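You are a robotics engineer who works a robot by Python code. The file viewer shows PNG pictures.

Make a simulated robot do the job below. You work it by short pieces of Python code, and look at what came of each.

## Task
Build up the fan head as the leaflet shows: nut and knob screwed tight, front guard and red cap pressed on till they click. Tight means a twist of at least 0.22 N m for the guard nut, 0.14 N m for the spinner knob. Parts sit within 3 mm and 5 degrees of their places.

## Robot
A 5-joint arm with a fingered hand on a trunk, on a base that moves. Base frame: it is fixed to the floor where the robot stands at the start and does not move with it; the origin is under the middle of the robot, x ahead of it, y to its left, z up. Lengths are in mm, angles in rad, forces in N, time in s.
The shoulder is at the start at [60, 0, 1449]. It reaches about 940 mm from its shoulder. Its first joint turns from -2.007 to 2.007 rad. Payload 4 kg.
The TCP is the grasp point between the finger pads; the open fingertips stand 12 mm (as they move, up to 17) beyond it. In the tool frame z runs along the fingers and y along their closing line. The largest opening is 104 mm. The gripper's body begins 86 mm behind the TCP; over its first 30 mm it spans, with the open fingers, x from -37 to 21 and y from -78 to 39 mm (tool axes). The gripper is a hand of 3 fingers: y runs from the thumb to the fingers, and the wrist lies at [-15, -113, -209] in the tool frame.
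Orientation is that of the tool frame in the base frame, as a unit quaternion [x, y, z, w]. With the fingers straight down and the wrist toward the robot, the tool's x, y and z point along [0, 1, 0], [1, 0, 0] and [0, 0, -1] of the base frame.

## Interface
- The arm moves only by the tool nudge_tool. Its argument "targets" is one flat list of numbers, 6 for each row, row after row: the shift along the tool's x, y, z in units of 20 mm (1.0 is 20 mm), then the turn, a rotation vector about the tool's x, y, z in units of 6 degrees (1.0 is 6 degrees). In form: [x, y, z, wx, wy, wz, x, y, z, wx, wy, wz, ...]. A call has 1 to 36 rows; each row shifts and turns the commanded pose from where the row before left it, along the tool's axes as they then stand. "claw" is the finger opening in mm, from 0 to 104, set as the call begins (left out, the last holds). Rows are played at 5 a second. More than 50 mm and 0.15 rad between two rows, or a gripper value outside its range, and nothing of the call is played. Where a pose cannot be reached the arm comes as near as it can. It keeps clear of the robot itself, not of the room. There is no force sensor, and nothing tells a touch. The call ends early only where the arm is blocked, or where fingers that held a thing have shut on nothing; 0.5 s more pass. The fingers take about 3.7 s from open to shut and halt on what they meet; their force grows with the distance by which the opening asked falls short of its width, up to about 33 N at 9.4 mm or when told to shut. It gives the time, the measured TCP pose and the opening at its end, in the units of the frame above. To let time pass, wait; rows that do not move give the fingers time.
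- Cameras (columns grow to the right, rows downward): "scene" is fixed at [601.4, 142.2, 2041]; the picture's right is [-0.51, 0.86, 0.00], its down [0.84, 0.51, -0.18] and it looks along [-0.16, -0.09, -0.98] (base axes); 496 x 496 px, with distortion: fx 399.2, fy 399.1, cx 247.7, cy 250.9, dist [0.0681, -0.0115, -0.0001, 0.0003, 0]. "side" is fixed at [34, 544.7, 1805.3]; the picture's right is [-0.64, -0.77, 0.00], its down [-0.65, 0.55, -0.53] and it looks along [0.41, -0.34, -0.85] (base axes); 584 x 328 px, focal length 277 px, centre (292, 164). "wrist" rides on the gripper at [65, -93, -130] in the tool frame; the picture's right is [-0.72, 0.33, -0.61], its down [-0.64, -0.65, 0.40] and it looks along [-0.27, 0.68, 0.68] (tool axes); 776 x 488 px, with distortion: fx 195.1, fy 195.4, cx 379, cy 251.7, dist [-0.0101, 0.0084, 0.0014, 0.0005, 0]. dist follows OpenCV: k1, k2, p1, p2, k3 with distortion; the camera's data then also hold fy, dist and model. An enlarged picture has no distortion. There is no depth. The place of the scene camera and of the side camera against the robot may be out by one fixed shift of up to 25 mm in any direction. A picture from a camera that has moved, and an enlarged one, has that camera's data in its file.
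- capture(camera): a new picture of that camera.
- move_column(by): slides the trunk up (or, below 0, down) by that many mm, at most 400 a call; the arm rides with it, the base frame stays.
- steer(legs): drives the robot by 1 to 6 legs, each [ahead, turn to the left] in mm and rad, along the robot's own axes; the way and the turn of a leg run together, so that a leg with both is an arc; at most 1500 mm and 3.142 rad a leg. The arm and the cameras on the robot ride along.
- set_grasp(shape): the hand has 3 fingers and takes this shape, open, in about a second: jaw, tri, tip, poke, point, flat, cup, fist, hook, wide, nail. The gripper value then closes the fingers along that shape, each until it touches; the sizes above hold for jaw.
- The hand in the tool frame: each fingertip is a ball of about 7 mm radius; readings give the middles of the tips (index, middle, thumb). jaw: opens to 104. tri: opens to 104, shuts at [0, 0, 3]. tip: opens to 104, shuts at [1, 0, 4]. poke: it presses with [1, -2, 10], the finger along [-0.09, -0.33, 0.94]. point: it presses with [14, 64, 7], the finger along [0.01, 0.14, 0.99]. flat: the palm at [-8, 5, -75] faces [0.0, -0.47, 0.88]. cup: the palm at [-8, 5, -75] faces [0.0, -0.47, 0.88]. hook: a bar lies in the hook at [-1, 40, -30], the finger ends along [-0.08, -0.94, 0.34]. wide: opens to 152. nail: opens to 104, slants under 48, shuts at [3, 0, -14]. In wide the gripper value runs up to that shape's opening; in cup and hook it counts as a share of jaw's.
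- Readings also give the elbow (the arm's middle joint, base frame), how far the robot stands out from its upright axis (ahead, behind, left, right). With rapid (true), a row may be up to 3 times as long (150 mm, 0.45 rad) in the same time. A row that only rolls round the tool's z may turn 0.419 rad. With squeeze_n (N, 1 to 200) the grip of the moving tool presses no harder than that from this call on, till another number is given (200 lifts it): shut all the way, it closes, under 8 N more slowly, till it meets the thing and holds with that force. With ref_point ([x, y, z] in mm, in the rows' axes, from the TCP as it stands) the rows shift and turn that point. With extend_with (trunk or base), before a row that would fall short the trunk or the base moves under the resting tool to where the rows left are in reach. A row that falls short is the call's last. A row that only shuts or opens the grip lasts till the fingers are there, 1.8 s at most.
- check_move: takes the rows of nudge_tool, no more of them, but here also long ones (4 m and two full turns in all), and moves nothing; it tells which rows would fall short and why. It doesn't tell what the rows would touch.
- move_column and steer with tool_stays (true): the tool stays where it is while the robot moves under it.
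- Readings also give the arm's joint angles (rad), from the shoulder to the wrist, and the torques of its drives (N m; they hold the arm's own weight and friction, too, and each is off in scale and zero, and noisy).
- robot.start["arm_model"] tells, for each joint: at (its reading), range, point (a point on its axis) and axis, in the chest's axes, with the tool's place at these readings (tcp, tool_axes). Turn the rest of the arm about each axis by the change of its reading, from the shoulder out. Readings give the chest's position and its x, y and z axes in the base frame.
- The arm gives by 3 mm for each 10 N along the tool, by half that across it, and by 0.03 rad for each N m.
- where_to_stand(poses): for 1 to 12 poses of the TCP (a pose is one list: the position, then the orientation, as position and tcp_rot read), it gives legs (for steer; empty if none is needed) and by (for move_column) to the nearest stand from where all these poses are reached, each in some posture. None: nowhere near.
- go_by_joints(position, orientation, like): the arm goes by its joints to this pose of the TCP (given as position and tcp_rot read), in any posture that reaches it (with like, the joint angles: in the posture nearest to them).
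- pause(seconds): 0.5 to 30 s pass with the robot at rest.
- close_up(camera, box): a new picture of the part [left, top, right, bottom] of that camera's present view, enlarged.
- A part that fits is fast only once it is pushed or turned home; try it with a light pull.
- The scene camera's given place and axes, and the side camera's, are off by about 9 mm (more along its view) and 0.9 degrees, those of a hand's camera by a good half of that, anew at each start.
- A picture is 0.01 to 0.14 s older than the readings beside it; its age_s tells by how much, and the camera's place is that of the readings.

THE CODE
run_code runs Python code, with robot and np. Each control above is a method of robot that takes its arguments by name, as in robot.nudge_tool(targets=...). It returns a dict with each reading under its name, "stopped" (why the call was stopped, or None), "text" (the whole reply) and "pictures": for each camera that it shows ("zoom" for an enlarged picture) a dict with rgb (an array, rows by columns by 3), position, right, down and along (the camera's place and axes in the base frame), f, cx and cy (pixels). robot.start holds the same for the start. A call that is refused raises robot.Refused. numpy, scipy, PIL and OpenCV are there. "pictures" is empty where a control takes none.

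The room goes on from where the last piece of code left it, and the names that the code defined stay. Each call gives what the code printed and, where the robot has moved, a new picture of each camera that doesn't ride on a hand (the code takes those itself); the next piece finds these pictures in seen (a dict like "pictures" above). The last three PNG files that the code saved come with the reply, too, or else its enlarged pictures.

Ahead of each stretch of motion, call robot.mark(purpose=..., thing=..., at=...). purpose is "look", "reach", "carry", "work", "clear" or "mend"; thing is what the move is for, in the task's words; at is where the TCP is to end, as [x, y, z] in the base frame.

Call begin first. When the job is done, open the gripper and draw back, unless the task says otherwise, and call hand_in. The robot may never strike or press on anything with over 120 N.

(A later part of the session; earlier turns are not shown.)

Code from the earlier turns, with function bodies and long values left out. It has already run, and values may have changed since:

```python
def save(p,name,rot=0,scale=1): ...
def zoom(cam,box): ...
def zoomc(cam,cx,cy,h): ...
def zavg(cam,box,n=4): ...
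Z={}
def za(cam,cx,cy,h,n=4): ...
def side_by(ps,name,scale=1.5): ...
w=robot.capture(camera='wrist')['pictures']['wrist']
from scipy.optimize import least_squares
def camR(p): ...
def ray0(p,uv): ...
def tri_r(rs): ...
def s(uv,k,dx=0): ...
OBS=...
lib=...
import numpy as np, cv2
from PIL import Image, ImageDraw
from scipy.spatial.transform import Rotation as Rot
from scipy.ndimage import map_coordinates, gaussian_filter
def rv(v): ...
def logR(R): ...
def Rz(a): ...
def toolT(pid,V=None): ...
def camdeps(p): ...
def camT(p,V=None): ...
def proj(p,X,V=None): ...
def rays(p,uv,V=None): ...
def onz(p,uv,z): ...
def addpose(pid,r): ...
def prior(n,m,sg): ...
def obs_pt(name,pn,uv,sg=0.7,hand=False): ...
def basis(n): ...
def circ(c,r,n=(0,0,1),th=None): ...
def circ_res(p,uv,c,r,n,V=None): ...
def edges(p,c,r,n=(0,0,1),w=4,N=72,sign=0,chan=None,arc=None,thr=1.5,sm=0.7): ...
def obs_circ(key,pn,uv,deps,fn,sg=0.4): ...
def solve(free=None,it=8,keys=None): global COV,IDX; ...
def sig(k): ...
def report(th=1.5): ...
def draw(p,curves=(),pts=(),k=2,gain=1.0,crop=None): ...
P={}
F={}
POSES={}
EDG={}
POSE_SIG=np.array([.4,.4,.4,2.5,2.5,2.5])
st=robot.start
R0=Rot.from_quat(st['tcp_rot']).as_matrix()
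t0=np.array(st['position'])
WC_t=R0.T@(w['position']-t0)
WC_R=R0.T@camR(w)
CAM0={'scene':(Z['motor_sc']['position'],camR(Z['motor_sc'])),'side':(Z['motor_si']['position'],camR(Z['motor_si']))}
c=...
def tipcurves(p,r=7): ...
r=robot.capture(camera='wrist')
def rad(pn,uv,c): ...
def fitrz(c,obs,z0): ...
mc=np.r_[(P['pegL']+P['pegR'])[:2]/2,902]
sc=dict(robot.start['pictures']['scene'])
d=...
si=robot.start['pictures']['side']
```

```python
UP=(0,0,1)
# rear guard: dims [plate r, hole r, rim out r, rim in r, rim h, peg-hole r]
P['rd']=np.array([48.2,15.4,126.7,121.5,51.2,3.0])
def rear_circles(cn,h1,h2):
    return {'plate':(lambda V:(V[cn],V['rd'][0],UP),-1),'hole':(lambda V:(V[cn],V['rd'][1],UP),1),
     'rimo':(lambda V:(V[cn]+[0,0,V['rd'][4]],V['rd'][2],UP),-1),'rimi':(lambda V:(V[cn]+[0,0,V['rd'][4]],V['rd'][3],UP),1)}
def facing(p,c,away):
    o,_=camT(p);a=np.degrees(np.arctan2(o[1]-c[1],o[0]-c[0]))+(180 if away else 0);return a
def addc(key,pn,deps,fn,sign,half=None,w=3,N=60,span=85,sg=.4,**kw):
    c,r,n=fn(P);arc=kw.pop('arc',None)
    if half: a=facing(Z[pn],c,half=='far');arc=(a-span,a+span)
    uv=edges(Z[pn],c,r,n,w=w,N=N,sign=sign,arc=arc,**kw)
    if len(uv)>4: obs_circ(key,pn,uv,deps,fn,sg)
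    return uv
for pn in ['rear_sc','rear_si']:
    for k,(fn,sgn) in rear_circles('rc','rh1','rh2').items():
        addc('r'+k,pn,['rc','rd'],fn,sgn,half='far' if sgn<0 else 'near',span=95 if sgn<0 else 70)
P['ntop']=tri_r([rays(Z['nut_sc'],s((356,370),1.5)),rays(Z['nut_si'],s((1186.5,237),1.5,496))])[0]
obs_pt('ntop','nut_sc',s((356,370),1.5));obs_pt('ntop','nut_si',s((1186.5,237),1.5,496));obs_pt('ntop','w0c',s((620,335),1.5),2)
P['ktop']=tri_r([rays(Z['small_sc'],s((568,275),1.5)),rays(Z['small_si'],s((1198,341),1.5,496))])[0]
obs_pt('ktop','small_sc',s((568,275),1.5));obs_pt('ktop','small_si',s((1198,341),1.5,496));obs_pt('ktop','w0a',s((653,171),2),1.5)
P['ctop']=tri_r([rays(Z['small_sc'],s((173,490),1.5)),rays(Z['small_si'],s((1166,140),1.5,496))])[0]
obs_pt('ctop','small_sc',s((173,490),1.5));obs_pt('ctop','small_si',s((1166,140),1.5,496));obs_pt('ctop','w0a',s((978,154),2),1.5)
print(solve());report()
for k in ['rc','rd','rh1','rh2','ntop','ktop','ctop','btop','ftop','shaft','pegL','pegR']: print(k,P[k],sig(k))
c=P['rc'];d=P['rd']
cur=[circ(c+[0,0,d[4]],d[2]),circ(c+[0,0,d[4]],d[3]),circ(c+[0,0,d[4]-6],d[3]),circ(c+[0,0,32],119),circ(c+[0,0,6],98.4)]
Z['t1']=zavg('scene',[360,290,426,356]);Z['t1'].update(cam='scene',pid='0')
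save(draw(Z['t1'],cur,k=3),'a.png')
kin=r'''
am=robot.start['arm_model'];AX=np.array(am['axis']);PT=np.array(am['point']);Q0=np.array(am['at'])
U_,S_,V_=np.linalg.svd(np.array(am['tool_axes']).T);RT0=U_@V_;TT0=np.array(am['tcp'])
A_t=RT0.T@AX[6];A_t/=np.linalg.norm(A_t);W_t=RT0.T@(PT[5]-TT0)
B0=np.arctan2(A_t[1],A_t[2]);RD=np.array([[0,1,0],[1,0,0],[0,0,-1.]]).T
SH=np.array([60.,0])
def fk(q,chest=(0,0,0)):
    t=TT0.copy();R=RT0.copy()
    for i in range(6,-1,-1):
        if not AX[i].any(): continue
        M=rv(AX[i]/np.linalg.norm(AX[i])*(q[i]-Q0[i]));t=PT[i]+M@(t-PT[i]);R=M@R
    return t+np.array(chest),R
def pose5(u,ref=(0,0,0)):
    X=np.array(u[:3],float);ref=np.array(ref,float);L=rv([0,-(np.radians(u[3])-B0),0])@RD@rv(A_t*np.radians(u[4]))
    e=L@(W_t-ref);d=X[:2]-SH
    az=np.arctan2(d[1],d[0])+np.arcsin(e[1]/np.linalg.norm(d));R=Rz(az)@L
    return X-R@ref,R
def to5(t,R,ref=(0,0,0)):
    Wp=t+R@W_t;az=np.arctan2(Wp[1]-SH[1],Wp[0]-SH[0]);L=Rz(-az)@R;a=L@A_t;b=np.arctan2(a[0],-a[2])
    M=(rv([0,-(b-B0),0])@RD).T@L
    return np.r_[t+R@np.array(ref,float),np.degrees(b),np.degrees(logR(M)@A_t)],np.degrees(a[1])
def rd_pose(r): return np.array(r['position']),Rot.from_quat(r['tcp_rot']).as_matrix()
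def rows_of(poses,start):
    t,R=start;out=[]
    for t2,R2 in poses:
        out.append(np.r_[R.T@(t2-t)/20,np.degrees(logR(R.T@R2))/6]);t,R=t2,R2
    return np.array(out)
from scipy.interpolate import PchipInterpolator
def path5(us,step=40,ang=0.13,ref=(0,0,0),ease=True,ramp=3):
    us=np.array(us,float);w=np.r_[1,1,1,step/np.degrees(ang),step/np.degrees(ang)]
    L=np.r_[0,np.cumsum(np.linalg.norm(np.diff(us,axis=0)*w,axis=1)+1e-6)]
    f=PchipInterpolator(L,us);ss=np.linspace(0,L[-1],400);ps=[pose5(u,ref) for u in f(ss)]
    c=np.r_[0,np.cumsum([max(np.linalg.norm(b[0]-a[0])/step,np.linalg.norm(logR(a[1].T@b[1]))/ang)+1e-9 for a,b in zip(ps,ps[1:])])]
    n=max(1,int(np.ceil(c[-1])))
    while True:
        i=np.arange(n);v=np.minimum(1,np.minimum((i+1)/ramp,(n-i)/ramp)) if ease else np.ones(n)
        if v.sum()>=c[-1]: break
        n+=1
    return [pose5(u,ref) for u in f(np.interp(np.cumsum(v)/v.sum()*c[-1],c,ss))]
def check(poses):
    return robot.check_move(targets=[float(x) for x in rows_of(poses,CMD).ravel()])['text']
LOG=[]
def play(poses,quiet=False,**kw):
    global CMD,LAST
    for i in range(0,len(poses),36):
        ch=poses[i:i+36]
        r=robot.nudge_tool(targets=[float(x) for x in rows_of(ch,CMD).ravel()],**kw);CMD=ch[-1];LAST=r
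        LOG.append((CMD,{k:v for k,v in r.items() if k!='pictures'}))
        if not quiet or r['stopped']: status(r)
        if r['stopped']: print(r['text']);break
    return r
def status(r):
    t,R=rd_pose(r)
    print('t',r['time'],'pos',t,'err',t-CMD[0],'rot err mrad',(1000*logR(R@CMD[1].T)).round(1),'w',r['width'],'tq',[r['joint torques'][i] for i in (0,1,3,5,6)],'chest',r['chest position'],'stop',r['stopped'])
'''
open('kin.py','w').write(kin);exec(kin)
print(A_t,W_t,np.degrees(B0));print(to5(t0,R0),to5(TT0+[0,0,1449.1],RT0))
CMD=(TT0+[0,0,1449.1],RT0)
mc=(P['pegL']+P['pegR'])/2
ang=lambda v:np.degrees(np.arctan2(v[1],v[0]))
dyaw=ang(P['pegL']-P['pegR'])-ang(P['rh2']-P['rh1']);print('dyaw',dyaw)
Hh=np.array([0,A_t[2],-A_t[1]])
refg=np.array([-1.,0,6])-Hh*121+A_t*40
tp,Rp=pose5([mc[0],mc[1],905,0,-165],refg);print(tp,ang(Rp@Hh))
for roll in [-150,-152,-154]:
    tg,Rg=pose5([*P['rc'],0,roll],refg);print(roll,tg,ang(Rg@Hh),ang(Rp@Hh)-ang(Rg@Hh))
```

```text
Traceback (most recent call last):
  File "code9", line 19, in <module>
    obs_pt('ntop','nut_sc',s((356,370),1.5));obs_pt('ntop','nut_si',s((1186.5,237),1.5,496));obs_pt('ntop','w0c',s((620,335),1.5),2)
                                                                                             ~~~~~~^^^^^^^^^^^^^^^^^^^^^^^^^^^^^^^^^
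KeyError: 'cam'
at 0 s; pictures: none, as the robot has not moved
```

```python
Z['w0c'].update(cam='wrist',pid='0')
obs_pt('ntop','w0c',s((620,335),1.5),2)
P['ktop']=tri_r([rays(Z['small_sc'],s((568,275),1.5)),rays(Z['small_si'],s((1198,341),1.5,496))])[0]
obs_pt('ktop','small_sc',s((568,275),1.5));obs_pt('ktop','small_si',s((1198,341),1.5,496));obs_pt('ktop','w0a',s((653,171),2),1.5)
P['ctop']=tri_r([rays(Z['small_sc'],s((173,490),1.5)),rays(Z['small_si'],s((1166,140),1.5,496))])[0]
obs_pt('ctop','small_sc',s((173,490),1.5));obs_pt('ctop','small_si',s((1166,140),1.5,496));obs_pt('ctop','w0a',s((978,154),2),1.5)
print(solve());report()
for k in ['rc','rd','rh1','rh2','ntop','ktop','ctop','btop','ftop','shaft','pegL','pegR']: print(k,P[k],sig(k))
c=P['rc'];d=P['rd']
cur=[circ(c+[0,0,d[4]],d[2]),circ(c+[0,0,d[4]],d[3]),circ(c+[0,0,d[4]-6],d[3]),circ(c+[0,0,32],119),circ(c+[0,0,6],98.4)]
Z['t1']=zavg('scene',[360,290,426,356]);Z['t1'].update(cam='scene',pid='0')
save(draw(Z['t1'],cur,k=3),'a.png')
kin=r'''
am=robot.start['arm_model'];AX=np.array(am['axis']);PT=np.array(am['point']);Q0=np.array(am['at'])
U_,S_,V_=np.linalg.svd(np.array(am['tool_axes']).T);RT0=U_@V_;TT0=np.array(am['tcp'])
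A_t=RT0.T@AX[6];A_t/=np.linalg.norm(A_t);W_t=RT0.T@(PT[5]-TT0)
B0=np.arctan2(A_t[1],A_t[2]);RD=np.array([[0,1,0],[1,0,0],[0,0,-1.]]).T
SH=np.array([60.,0])
def fk(q,chest=(0,0,0)):
    t=TT0.copy();R=RT0.copy()
    for i in range(6,-1,-1):
        if not AX[i].any(): continue
        M=rv(AX[i]/np.linalg.norm(AX[i])*(q[i]-Q0[i]));t=PT[i]+M@(t-PT[i]);R=M@R
    return t+np.array(chest),R
def pose5(u,ref=(0,0,0)):
    X=np.array(u[:3],float);ref=np.array(ref,float);L=rv([0,-(np.radians(u[3])-B0),0])@RD@rv(A_t*np.radians(u[4]))
    e=L@(W_t-ref);d=X[:2]-SH
    az=np.arctan2(d[1],d[0])+np.arcsin(e[1]/np.linalg.norm(d));R=Rz(az)@L
    return X-R@ref,R
def to5(t,R,ref=(0,0,0)):
    Wp=t+R@W_t;az=np.arctan2(Wp[1]-SH[1],Wp[0]-SH[0]);L=Rz(-az)@R;a=L@A_t;b=np.arctan2(a[0],-a[2])
    M=(rv([0,-(b-B0),0])@RD).T@L
    return np.r_[t+R@np.array(ref,float),np.degrees(b),np.degrees(logR(M)@A_t)],np.degrees(a[1])
def rd_pose(r): return np.array(r['position']),Rot.from_quat(r['tcp_rot']).as_matrix()
def rows_of(poses,start):
    t,R=start;out=[]
    for t2,R2 in poses:
        out.append(np.r_[R.T@(t2-t)/20,np.degrees(logR(R.T@R2))/6]);t,R=t2,R2
    return np.array(out)
from scipy.interpolate import PchipInterpolator
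def path5(us,step=40,ang=0.13,ref=(0,0,0),ease=True,ramp=3):
    us=np.array(us,float);w=np.r_[1,1,1,step/np.degrees(ang),step/np.degrees(ang)]
    L=np.r_[0,np.cumsum(np.linalg.norm(np.diff(us,axis=0)*w,axis=1)+1e-6)]
    f=PchipInterpolator(L,us);ss=np.linspace(0,L[-1],400);ps=[pose5(u,ref) for u in f(ss)]
    c=np.r_[0,np.cumsum([max(np.linalg.norm(b[0]-a[0])/step,np.linalg.norm(logR(a[1].T@b[1]))/ang)+1e-9 for a,b in zip(ps,ps[1:])])]
    n=max(1,int(np.ceil(c[-1])))
    while True:
        i=np.arange(n);v=np.minimum(1,np.minimum((i+1)/ramp,(n-i)/ramp)) if ease else np.ones(n)
        if v.sum()>=c[-1]: break
        n+=1
    return [pose5(u,ref) for u in f(np.interp(np.cumsum(v)/v.sum()*c[-1],c,ss))]
def check(poses):
    return robot.check_move(targets=[float(x) for x in rows_of(poses,CMD).ravel()])['text']
LOG=[]
def play(poses,quiet=False,**kw):
    global CMD,LAST
    for i in range(0,len(poses),36):
        ch=poses[i:i+36]
        r=robot.nudge_tool(targets=[float(x) for x in rows_of(ch,CMD).ravel()],**kw);CMD=ch[-1];LAST=r
        LOG.append((CMD,{k:v for k,v in r.items() if k!='pictures'}))
        if not quiet or r['stopped']: status(r)
        if r['stopped']: print(r['text']);break
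    return r
def status(r):
    t,R=rd_pose(r)
    print('t',r['time'],'pos',t,'err',t-CMD[0],'rot err mrad',(1000*logR(R@CMD[1].T)).round(1),'w',r['width'],'tq',[r['joint torques'][i] for i in (0,1,3,5,6)],'chest',r['chest position'],'stop',r['stopped'])
'''
open('kin.py','w').write(kin);exec(kin)
print(A_t,W_t,np.degrees(B0));print(to5(t0,R0),to5(TT0+[0,0,1449.1],RT0))
CMD=(TT0+[0,0,1449.1],RT0)
mc=(P['pegL']+P['pegR'])/2
azi=lambda v:np.degrees(np.arctan2(v[1],v[0]))
dyaw=azi(P['pegL']-P['pegR'])-azi(P['rh2']-P['rh1']);print('dyaw',dyaw)
Hh=np.array([0,A_t[2],-A_t[1]])
refg=np.array([-1.,0,6])-Hh*121+A_t*40
tp,Rp=pose5([mc[0],mc[1],905,0,-165],refg);print(tp,azi(Rp@Hh))
for roll in [-150,-152,-154]:
    tg,Rg=pose5([*P['rc'],0,roll],refg);print(roll,tg,azi(Rg@Hh),azi(Rp@Hh)-azi(Rg@Hh))
```

```text
16.26512548249186
rc [375.294 430.466 817.475] [3.863 5.319 5.053]
rd [ 48.27   15.412 126.624 121.346  50.123   3.   ] [   0.475    0.188    1.205    1.148    0.823 1000.   ]
rh1 [399.726 402.61  817.235] [3.883 5.134 5.134]
rh2 [350.514 458.682 816.916] [3.892 5.542 5.148]
ntop [ 749.201 -295.894  828.734] [5.687 4.627 5.394]
ktop [654.198 123.824 833.645] [4.852 3.777 4.993]
ctop [756.933  62.777 829.01 ] [5.611 3.782 5.189]
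btop [ 748.147 -111.213  848.564] [5.551 3.795 5.081]
ftop [ 556.312 -305.312  872.606] [4.3   4.431 4.79 ]
shaft [464.105 110.936 974.183] [3.689 3.518 3.958]
pegL [455.348 147.222 908.44 ] [3.687 3.645 4.362]
pegR [472.325  74.978 909.151] [3.708 3.401 4.292]
[-0.     0.602  0.799] [ -15.135 -113.506 -209.188] 37.00289576898556
(array([ 296.2  , -138.8  , 1019.2  ,   37.008,    0.842]), np.float64(-0.3155841140357083)) (array([ 297.   , -139.6  , 1019.2  ,   37.003,    0.54 ]), np.float64(0.006281160922530444))
dyaw -28.048316392634533
[340.556  92.911 949.791] -172.06628404911862
-150 [272.212 360.444 862.265] -146.27200545940673 -25.794278589711894
-152 [274.073 357.78  862.265] -144.77759270152467 -27.288691347593954
-154 [275.989 355.184 862.265] -143.29403181534906 -28.772252233769564
at 0 s; pictures: a.png
```

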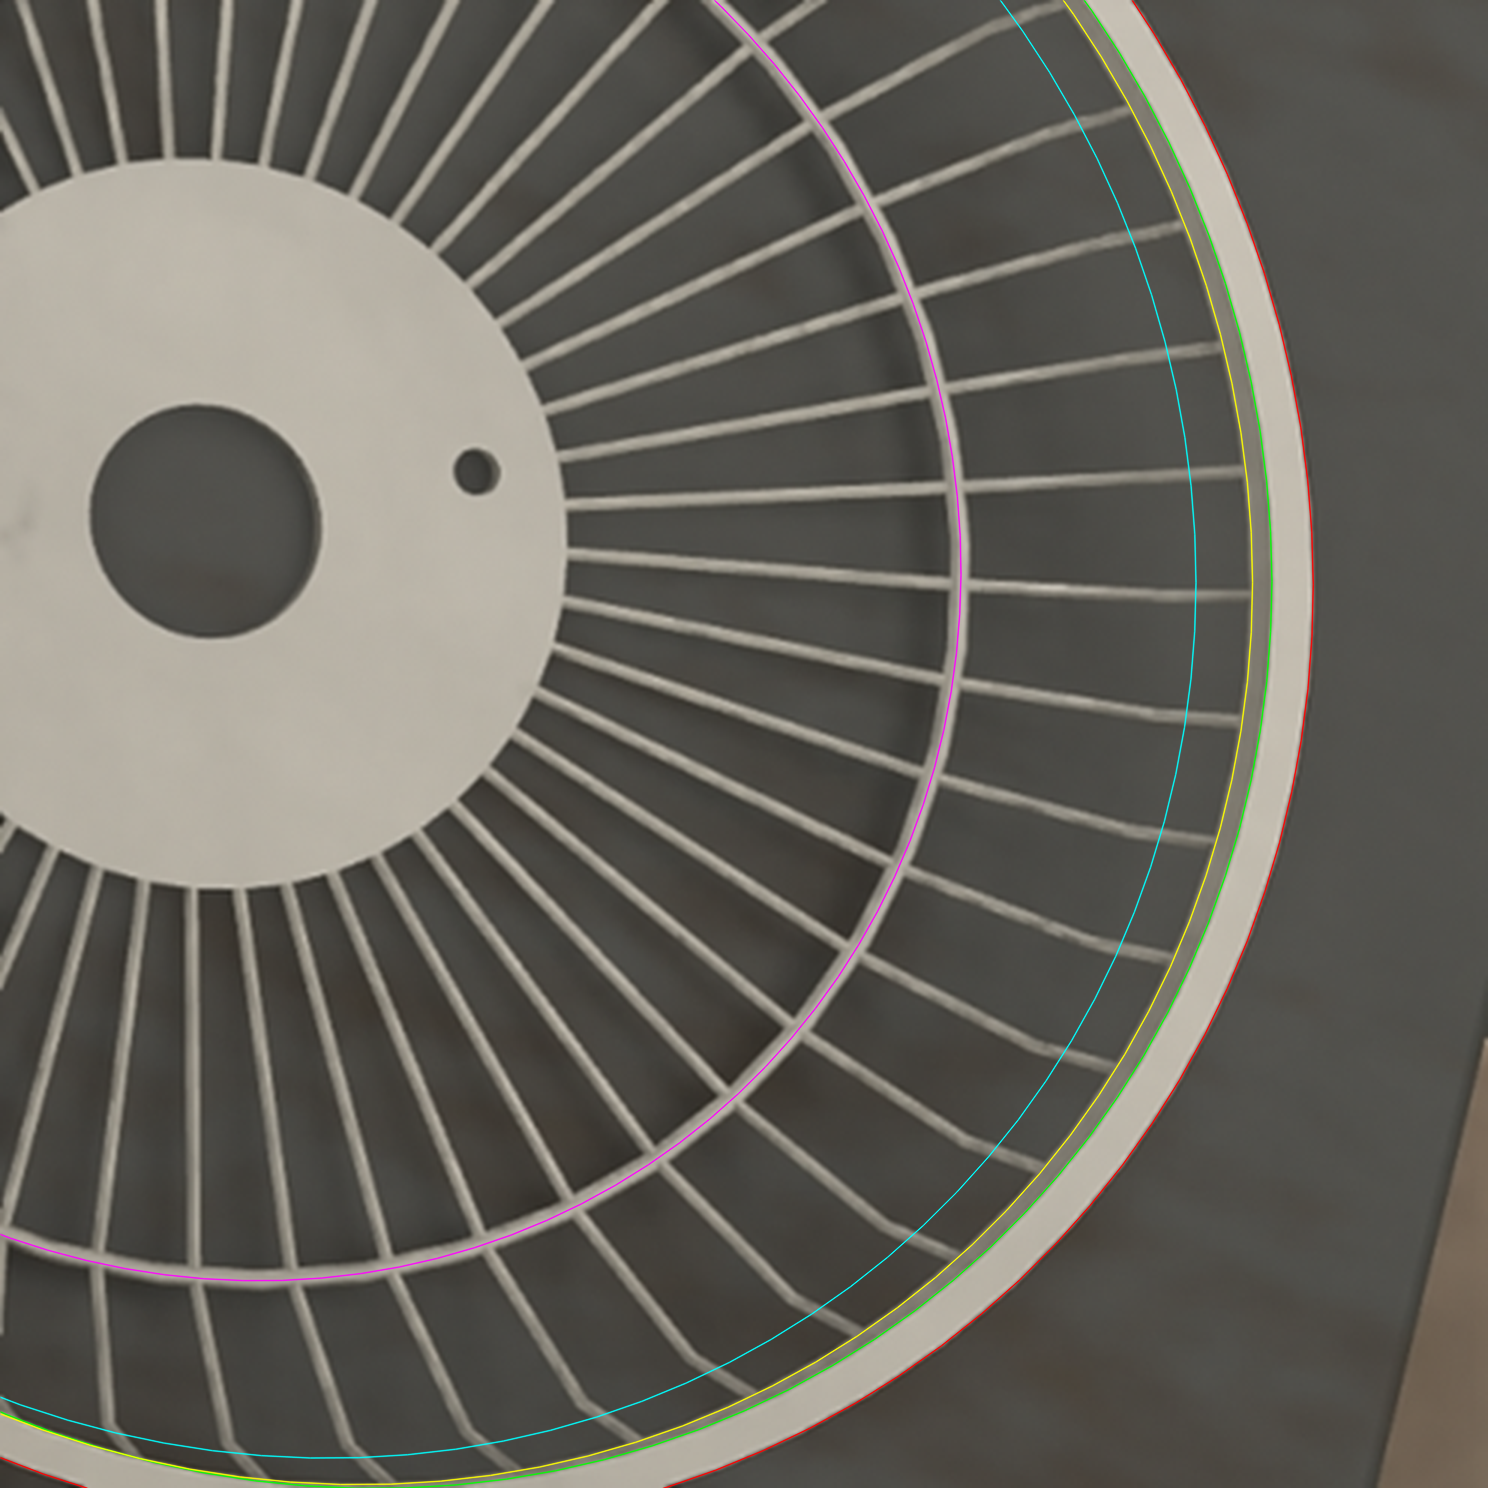

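```python
print('knee',fitrz(P['rc'],[('t1',s([(1150,714),(1125,829),(1036,1046),(964,1139),(884,1224),(793,1298),(692,1359),(583,1405),(467,1434),(348,1448),(229,1445),(110,1426)],3))],845))
refg=np.array([-2.,-.5,3.5])-Hh*121+A_t*36
tp,Rp=pose5([mc[0],mc[1],905,0,-163],refg)
from scipy.optimize import brentq
def roll_for_pick():
    dyaw=azi(P['pegL']-P['pegR'])-azi(P['rh2']-P['rh1'])
    return brentq(lambda ro:azi(Rp@Hh)-azi(pose5([*P['rc'],0,ro],refg)[1]@Hh)-dyaw,-165,-130)
ro=roll_for_pick();print(ro)
th_,Rh_=pose5([*(P['rc']+[0,0,70]),0,ro],refg)
u0=to5(*CMD)[0]
ps=path5([u0,[350,20,1030,22,-55],[330,220,1010,6,-115],[*th_,0,ro]],step=45,ang=.14)
print(len(ps),th_);txt=check(ps);print(txt)
if 'fall short' not in txt:
    robot.mark(purpose='reach',thing='rear guard',at=[float(x) for x in th_-[0,0,70]])
    r=play(ps,claw=44);print(r['text']);print(r['pictures'].keys())
    print(fk(r['joint angles'],r['chest position'])[0])
```

```text
knee (array([118.642, 839.206]), np.float64(1.2296203399664027))
-151.27311756593116
33 [274.676 358.816 925.968]
every row is in reach
fingertips at the last pose, as now bent (base frame): [[241.0, 329.0, 889.0], [231.0, 343.0, 887.0], [314.0, 386.0, 960.0]]
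t 7.0 pos [274.1 358.8 925.7] err [-0.576 -0.016 -0.268] rot err mrad [-1.3  0.5 -1.8] w 44.5 tq [1.2, -17.96, -0.7, -0.17, -0.13] chest [-0.1, 1.0, 1449.1] stop None
time: 7.0
position: [274.1, 358.8, 925.7]
tcp_rot: [0.839, -0.442, 0.148, -0.28]
width: 44.5
shape: jaw
fingertips: [[6.2, 28.9, 4.0], [-11.4, 28.6, 4.1], [0.1, -28.8, 3.1]]
joint angles: [-1.105, 1.274, 0.0, 1.81, 0.0, 0.058, -2.637]
joint torques: [1.2, -17.96, 0.37, -0.7, 0.0, -0.17, -0.13]
elbow: [210.6, 301.7, 1512.8]
joints allow a turn about the tool's z of: [0.0, 0.0]
trunk travel left (down, up): [-962.0, 28.0]
robot x, y, heading: [0.8, 2.0, 0.001]
stands out: [327.0, 286.0, 406.0, 326.0]
chest position: [-0.1, 1.0, 1449.1]
chest axes: [[1.0, 0.0, 0.0], [0.0, 1.0, -0.0004], [0.0, 0.0004, 1.0]]
dict_keys([])
[274.125 359.542 925.411]
at 7 s; pictures: scene, side
```

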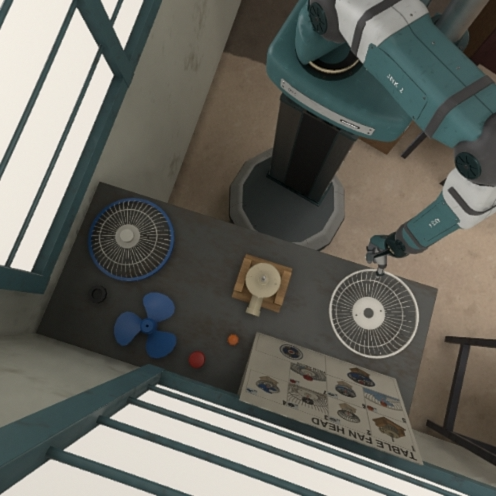

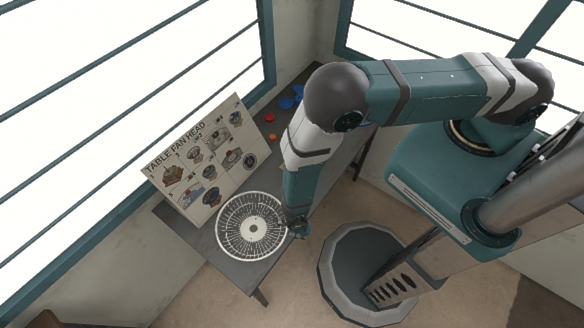

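```python
addpose('1',LAST);POSES['1']['cmd']=CMD
w=robot.capture(camera='wrist')['pictures']['wrist'];save(w,'a.png',scale=2)
t,R=rd_pose(LAST);print(R.T@(w['position']-t),1000*logR(R.T@camR(w)@WC_R.T))
print(CMD[1].T@(w['position']-CMD[0]),1000*logR(CMD[1].T@camR(w)@WC_R.T))
RAW={'scene':robot.start['pictures']['scene'],'side':robot.start['pictures']['side'],'wrist':w}
def rawuv(cam,pid,X):
    o,Rc=camT({'cam':cam,'pid':pid});c=(np.atleast_2d(X)-o)@Rc;p=RAW[cam]
    K=np.array([[p['f'],0,p['cx']],[0,p.get('fy',p['f']),p['cy']],[0,0,1]])
    return cv2.projectPoints(c,np.zeros(3),np.zeros(3),K,np.array(p.get('dist',np.zeros(5)),float))[0][:,0]
def shot(name,cam,pid,X,r,n=3):
    o,_=camT({'cam':cam,'pid':pid});X=np.array(X,float);uv=rawuv(cam,pid,circ(X,r,X-o));H,W=RAW[cam]['rgb'].shape[:2]
    lo,hi=uv.min(0),uv.max(0);c=(lo+hi)/2;h=np.maximum((hi-lo)/2,np.array([W,H])/13)
    box=[max(0,c[0]-h[0]),max(0,c[1]-h[1]),min(W,c[0]+h[0]),min(H,c[1]+h[1])]
    p=zavg(cam,box,n);p.update(cam=cam,pid=pid);Z[name]=p;return p
shot('h1_sc','scene','1',t+[0,0,60],90);shot('h1_si','side','1',t+[0,0,60],90)
side_by([draw(Z[k],tipcurves(Z[k]),gain=1.5) for k in ['h1_sc','h1_si']],'b.png',scale=.9)
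shot('r1_w','wrist','1',P['rc'],60)
c=P['rc'];d=P['rd']
save(draw(Z['r1_w'],[circ(c,d[0]),circ(c,d[1]),circ(P['rh1'],3),circ(P['rh2'],3)]),'c.png')
```

```text
[  65.56   -94.274 -129.605] [ 0.812 -2.279  3.684]
[  65.117  -93.815 -129.684] [-0.368 -0.553  4.682]
at 7 s; pictures: a.png, b.png, c.png
```

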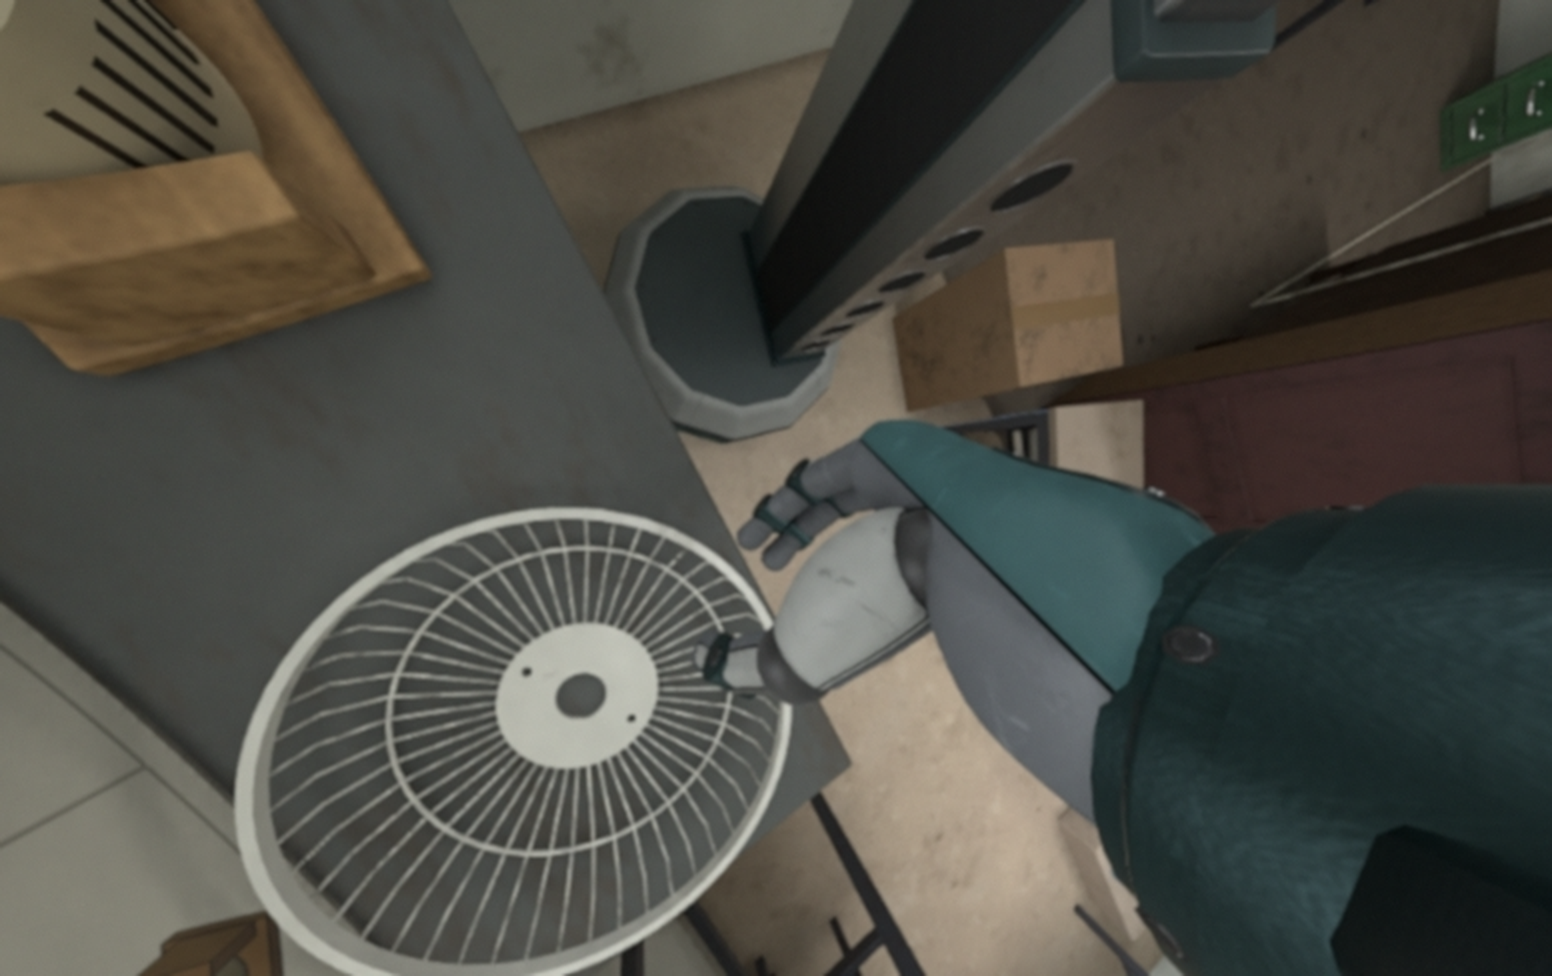

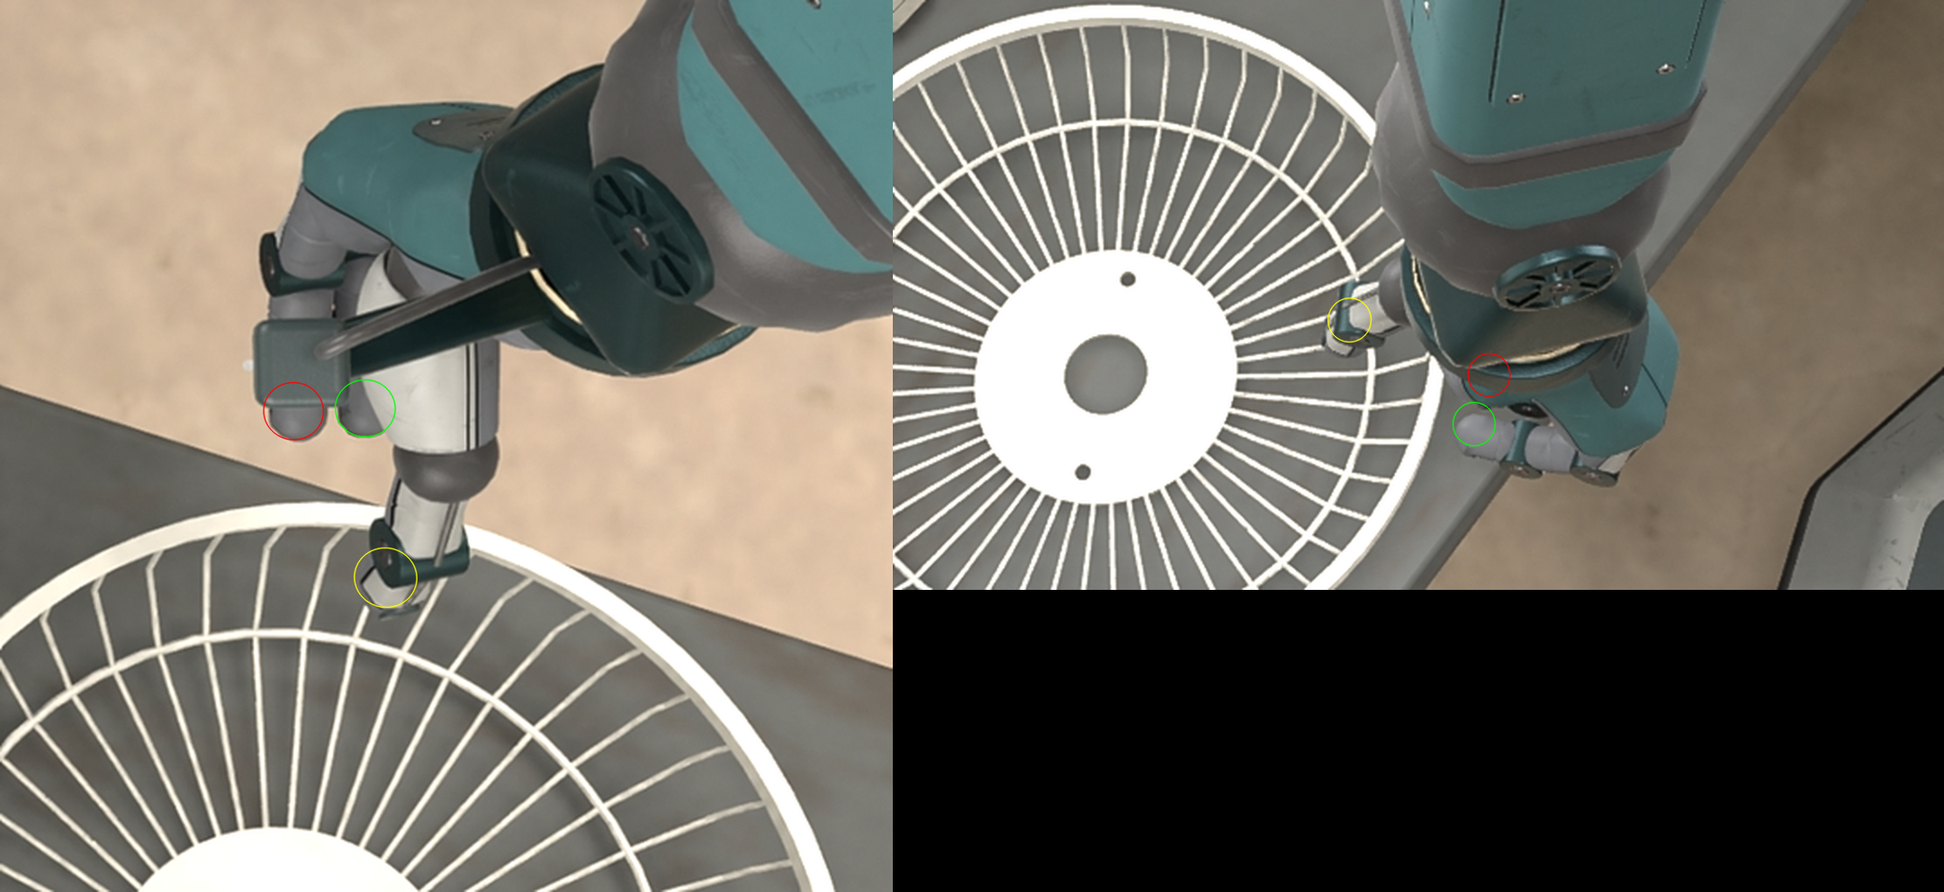

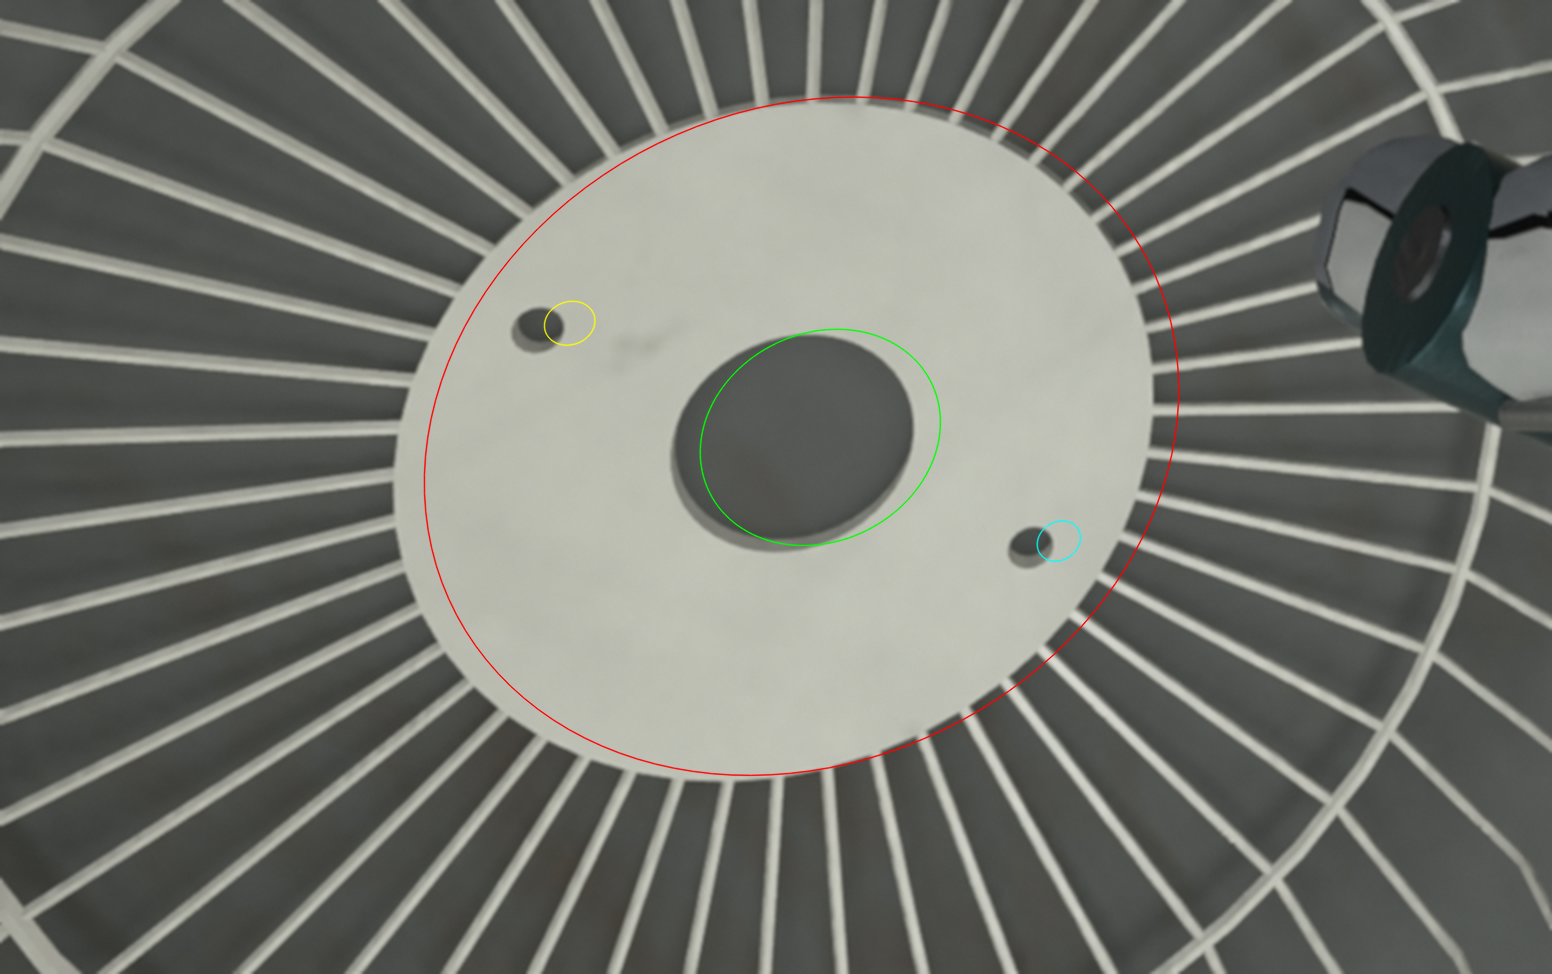

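```python
WC_t=np.array([65,-93,-130.]);WC_R=rv(np.array([.3,-.8,2.])/1000)@WC_R
def addfree(pid,r,cmd=None):
    addpose(pid,r);cmd=cmd or CMD;POSES[pid]['cmd']=cmd;t,R=rd_pose(r)
    m=np.r_[cmd[0]-t,1000*logR(cmd[1]@R.T)]/2;P['pose:'+pid]=m.copy();prior('pose:'+pid,m,[.3,.3,.3,1.5,1.5,1.5])
addfree('1',LAST);addfree('0',robot.start,(TT0+[0,0,1449.1],RT0))
obs_pt('rh1','r1_w',s((537.5,330),2),.5);obs_pt('rh2','r1_w',s((1030,547.5),2),.5)
P['led']=R0.T@(np.array([255,-25,1150.])-t0)
obs_pt('led','hand_si',s((404,374),2),.6,True);obs_pt('led','h1_sc',s((248,366),1.8),.6,True)
obs_pt('hs1','h1_sc',s((435,122),1.8),.8,True);obs_pt('hs2','h1_sc',s((484,138),1.8),1.2,True)
print(solve())
shot('r1b_w','wrist','1',P['rc']+[0,0,30],135);shot('m1_w','wrist','1',P['c2']+[40,0,30],80)
for pn,ks in [('r1_w',['plate','hole']),('r1b_w',['rimo','rimi'])]:
    for k,(fn,sgn) in rear_circles('rc','rh1','rh2').items():
        if k in ks: addc('r'+k,pn,['rc','rd'],fn,sgn,half='far' if sgn<0 else 'near',span=110 if sgn<0 else 60)
print(solve());report()
def show(*ks):
    for k in ks: print(k,P[k].round(2),sig(k).round(2) if k in IDX else '')
show('scene','side','wrist','rc','rd','rh1','rh2','shaft','pegL','pegR','ntop','led','hs1')
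c=P['rc'];d=P['rd']
save(draw(Z['r1b_w'],[circ(c+[0,0,d[4]],d[2]),circ(c+[0,0,d[4]],d[3]),circ(c+[0,0,22],118.6),circ(c,d[0])]+tipcurves(Z['r1b_w'])),'a.png')
save(draw(Z['m1_w'],pts=[proj(Z['m1_w'],P[k]) for k in ['c2','c3']]),'b.png')
shot('f1_w','wrist','1',CMD[0],45);save(draw(Z['f1_w'],tipcurves(Z['f1_w'])),'c.png')
```

```text
19.413951540818136
29.366022348071027
scene [ -9.33 -10.6   -1.78   5.79  -5.45   1.92] [2.38 1.84 6.36 1.51 1.43 3.04]
side [-6.28 -4.3  -6.62  0.03 -1.09 -2.27] [3.13 2.81 5.03 1.6  1.64 3.04]
wrist [ 0.72  4.26 -1.42  1.5  -0.24  1.92] [1.57 1.29 2.79 1.71 2.28 3.02]
rc [378.17 429.23 817.68] [1.48 2.16 3.63]
rd [ 48.18  15.39 126.53 121.17  49.98   3.  ] [   0.33    0.12    0.84    0.81    0.4  1000.  ]
rh1 [402.59 401.33 817.84] [1.45 2.   3.68]
rh2 [353.74 457.38 817.35] [1.55 2.38 3.67]
shaft [465.99 109.86 974.15] [1.35 0.39 3.17]
pegL [457.38 146.12 908.48] [1.32 0.48 3.39]
pegR [474.17  73.89 909.17] [1.39 0.45 3.43]
ntop [ 750.   -297.5   828.46] [3.32 2.88 4.07]
led [  74.6   -94.62 -132.84] [1.86 2.65 3.84]
hs1 [   3.12    2.15 -110.01] [1.81 1.53 2.88]
at 7 s; pictures: a.png, b.png, c.png
```

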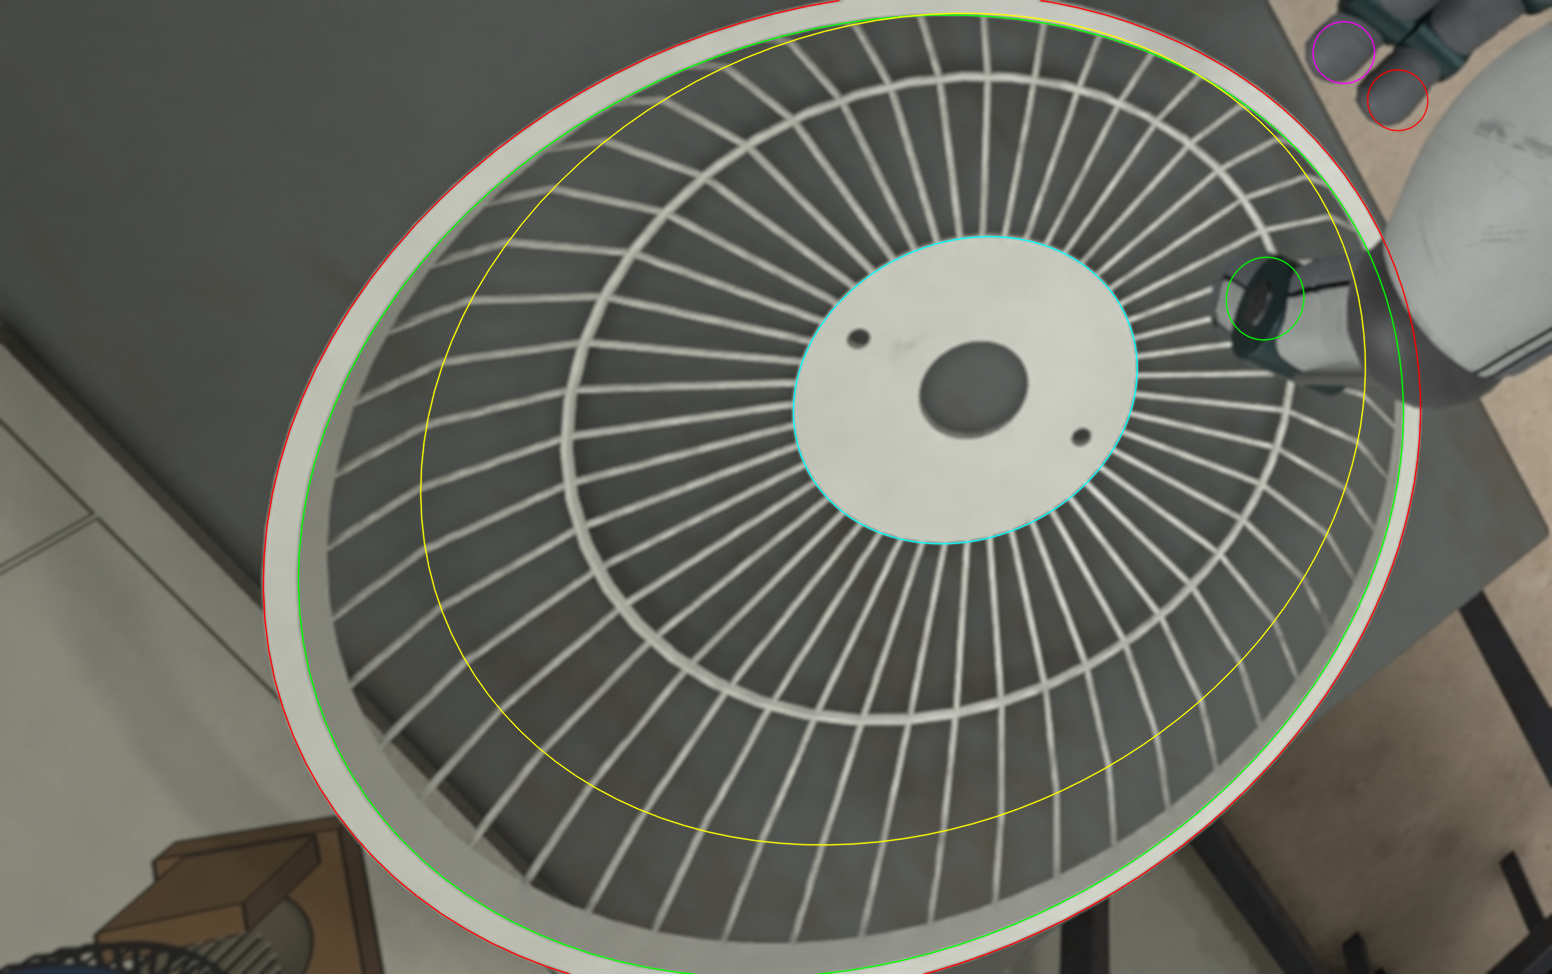

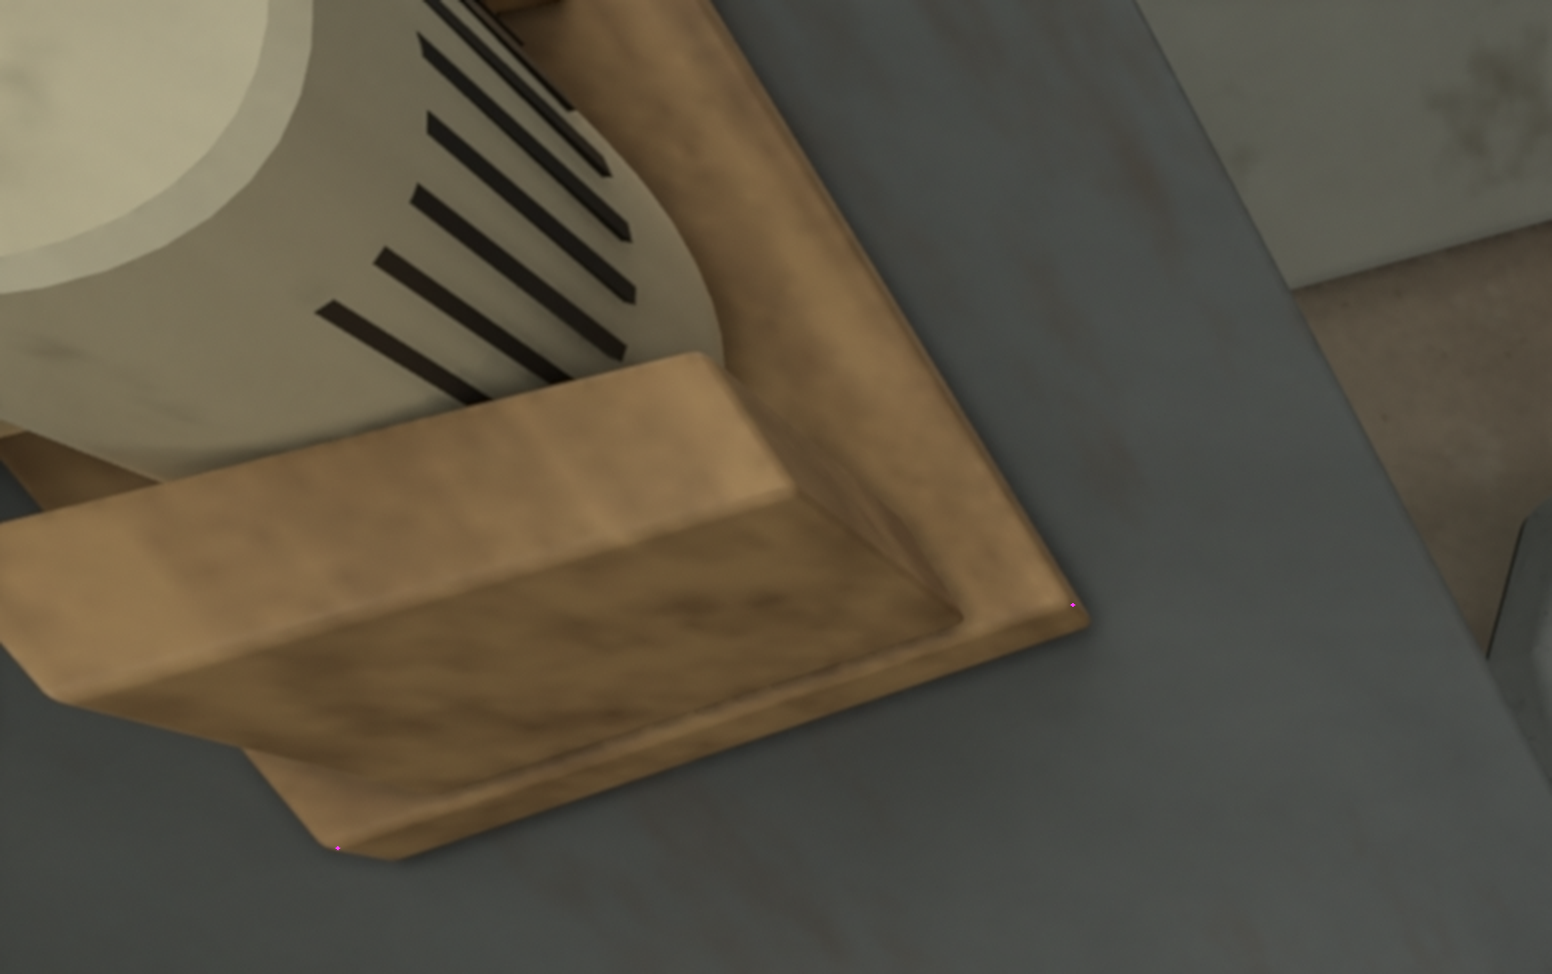

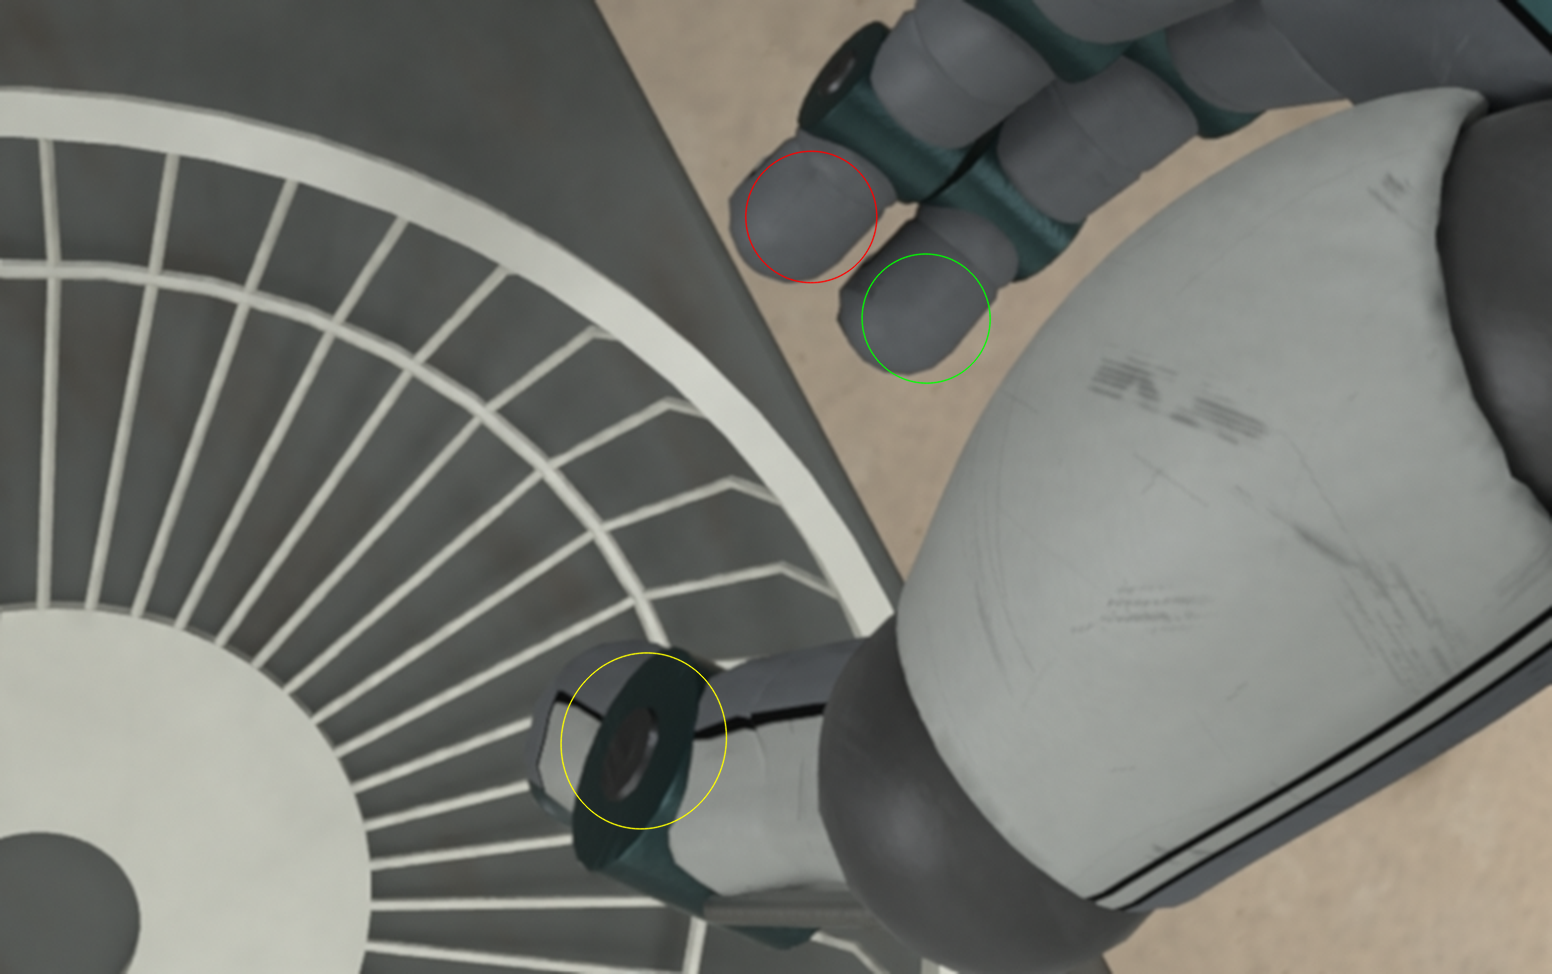

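```python
P['tipoff']=np.zeros(6);prior('tipoff',[0,0,1,0,0,1],[.7,.7,1.2]*2)
def obs_tip(i,pn,uv,sgmm=.7):
    p=Z[pn];x=np.array(POSES[p['pid']]['fingertips'][i]);t,R=toolT(p['pid']);sg=sgmm*p['f']/np.linalg.norm(t+R@x-camT(p)[0])
    def f(V):
        t,R=toolT(p['pid'],V);return (proj(p,t+R@(x+V['tipoff'][3*i:3*i+3]),V)-uv)/sg
    F[f'tip:{i}:{pn}']=(list(set(camdeps(p)+['tipoff','pose:'+p['pid']])),f)
obs_tip(0,'f1_w',s((795,217),2));obs_tip(1,'f1_w',s((903,311),2))
obs_tip(0,'h1_sc',s((298,412),1.8));obs_tip(1,'h1_sc',s((365,409),1.8));obs_tip(1,'h1_si',s((1476,436),1.8,496),1)
obs_tip(0,'hand_si',s((344,263),2));obs_tip(1,'hand_si',s((398,260),2));obs_tip(0,'hand_w',s((749,198),2));obs_tip(1,'hand_w',s((806,249),2))
obs_pt('c2','m1_w',s((1071,602),2),2.5);obs_pt('c3','m1_w',s((328,845),2),3)
print(solve());report();show('wrist','tipoff','rc','shaft','ntop')
mc=(P['pegL']+P['pegR'])/2
refg=np.array([-2.,-.5,3.5])-Hh*121+A_t*35
tp,Rp=pose5([mc[0],mc[1],905,0,-163],refg);ro=roll_for_pick();print(ro,pose5([*P['rc'],0,ro],refg)[0])
```

```text
36.25288077879991
wrist [ 0.47  2.81 -4.37  1.11  0.62  3.52] [0.65 0.76 1.05 1.68 1.76 2.1 ]
tipoff [-0.14 -0.03  0.97  0.16  0.25  1.37] [0.54 0.62 0.92 0.55 0.59 0.92]
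rc [377.47 428.66 821.48] [0.7  0.9  1.66]
shaft [464.67 109.85 977.67] [0.66 0.38 1.46]
ntop [ 747.64 -297.06  832.27] [1.91 1.42 2.18]
-151.35591394460937 [276.555 357.428 858.969]
at 7 s; pictures: none, as the robot has not moved
```

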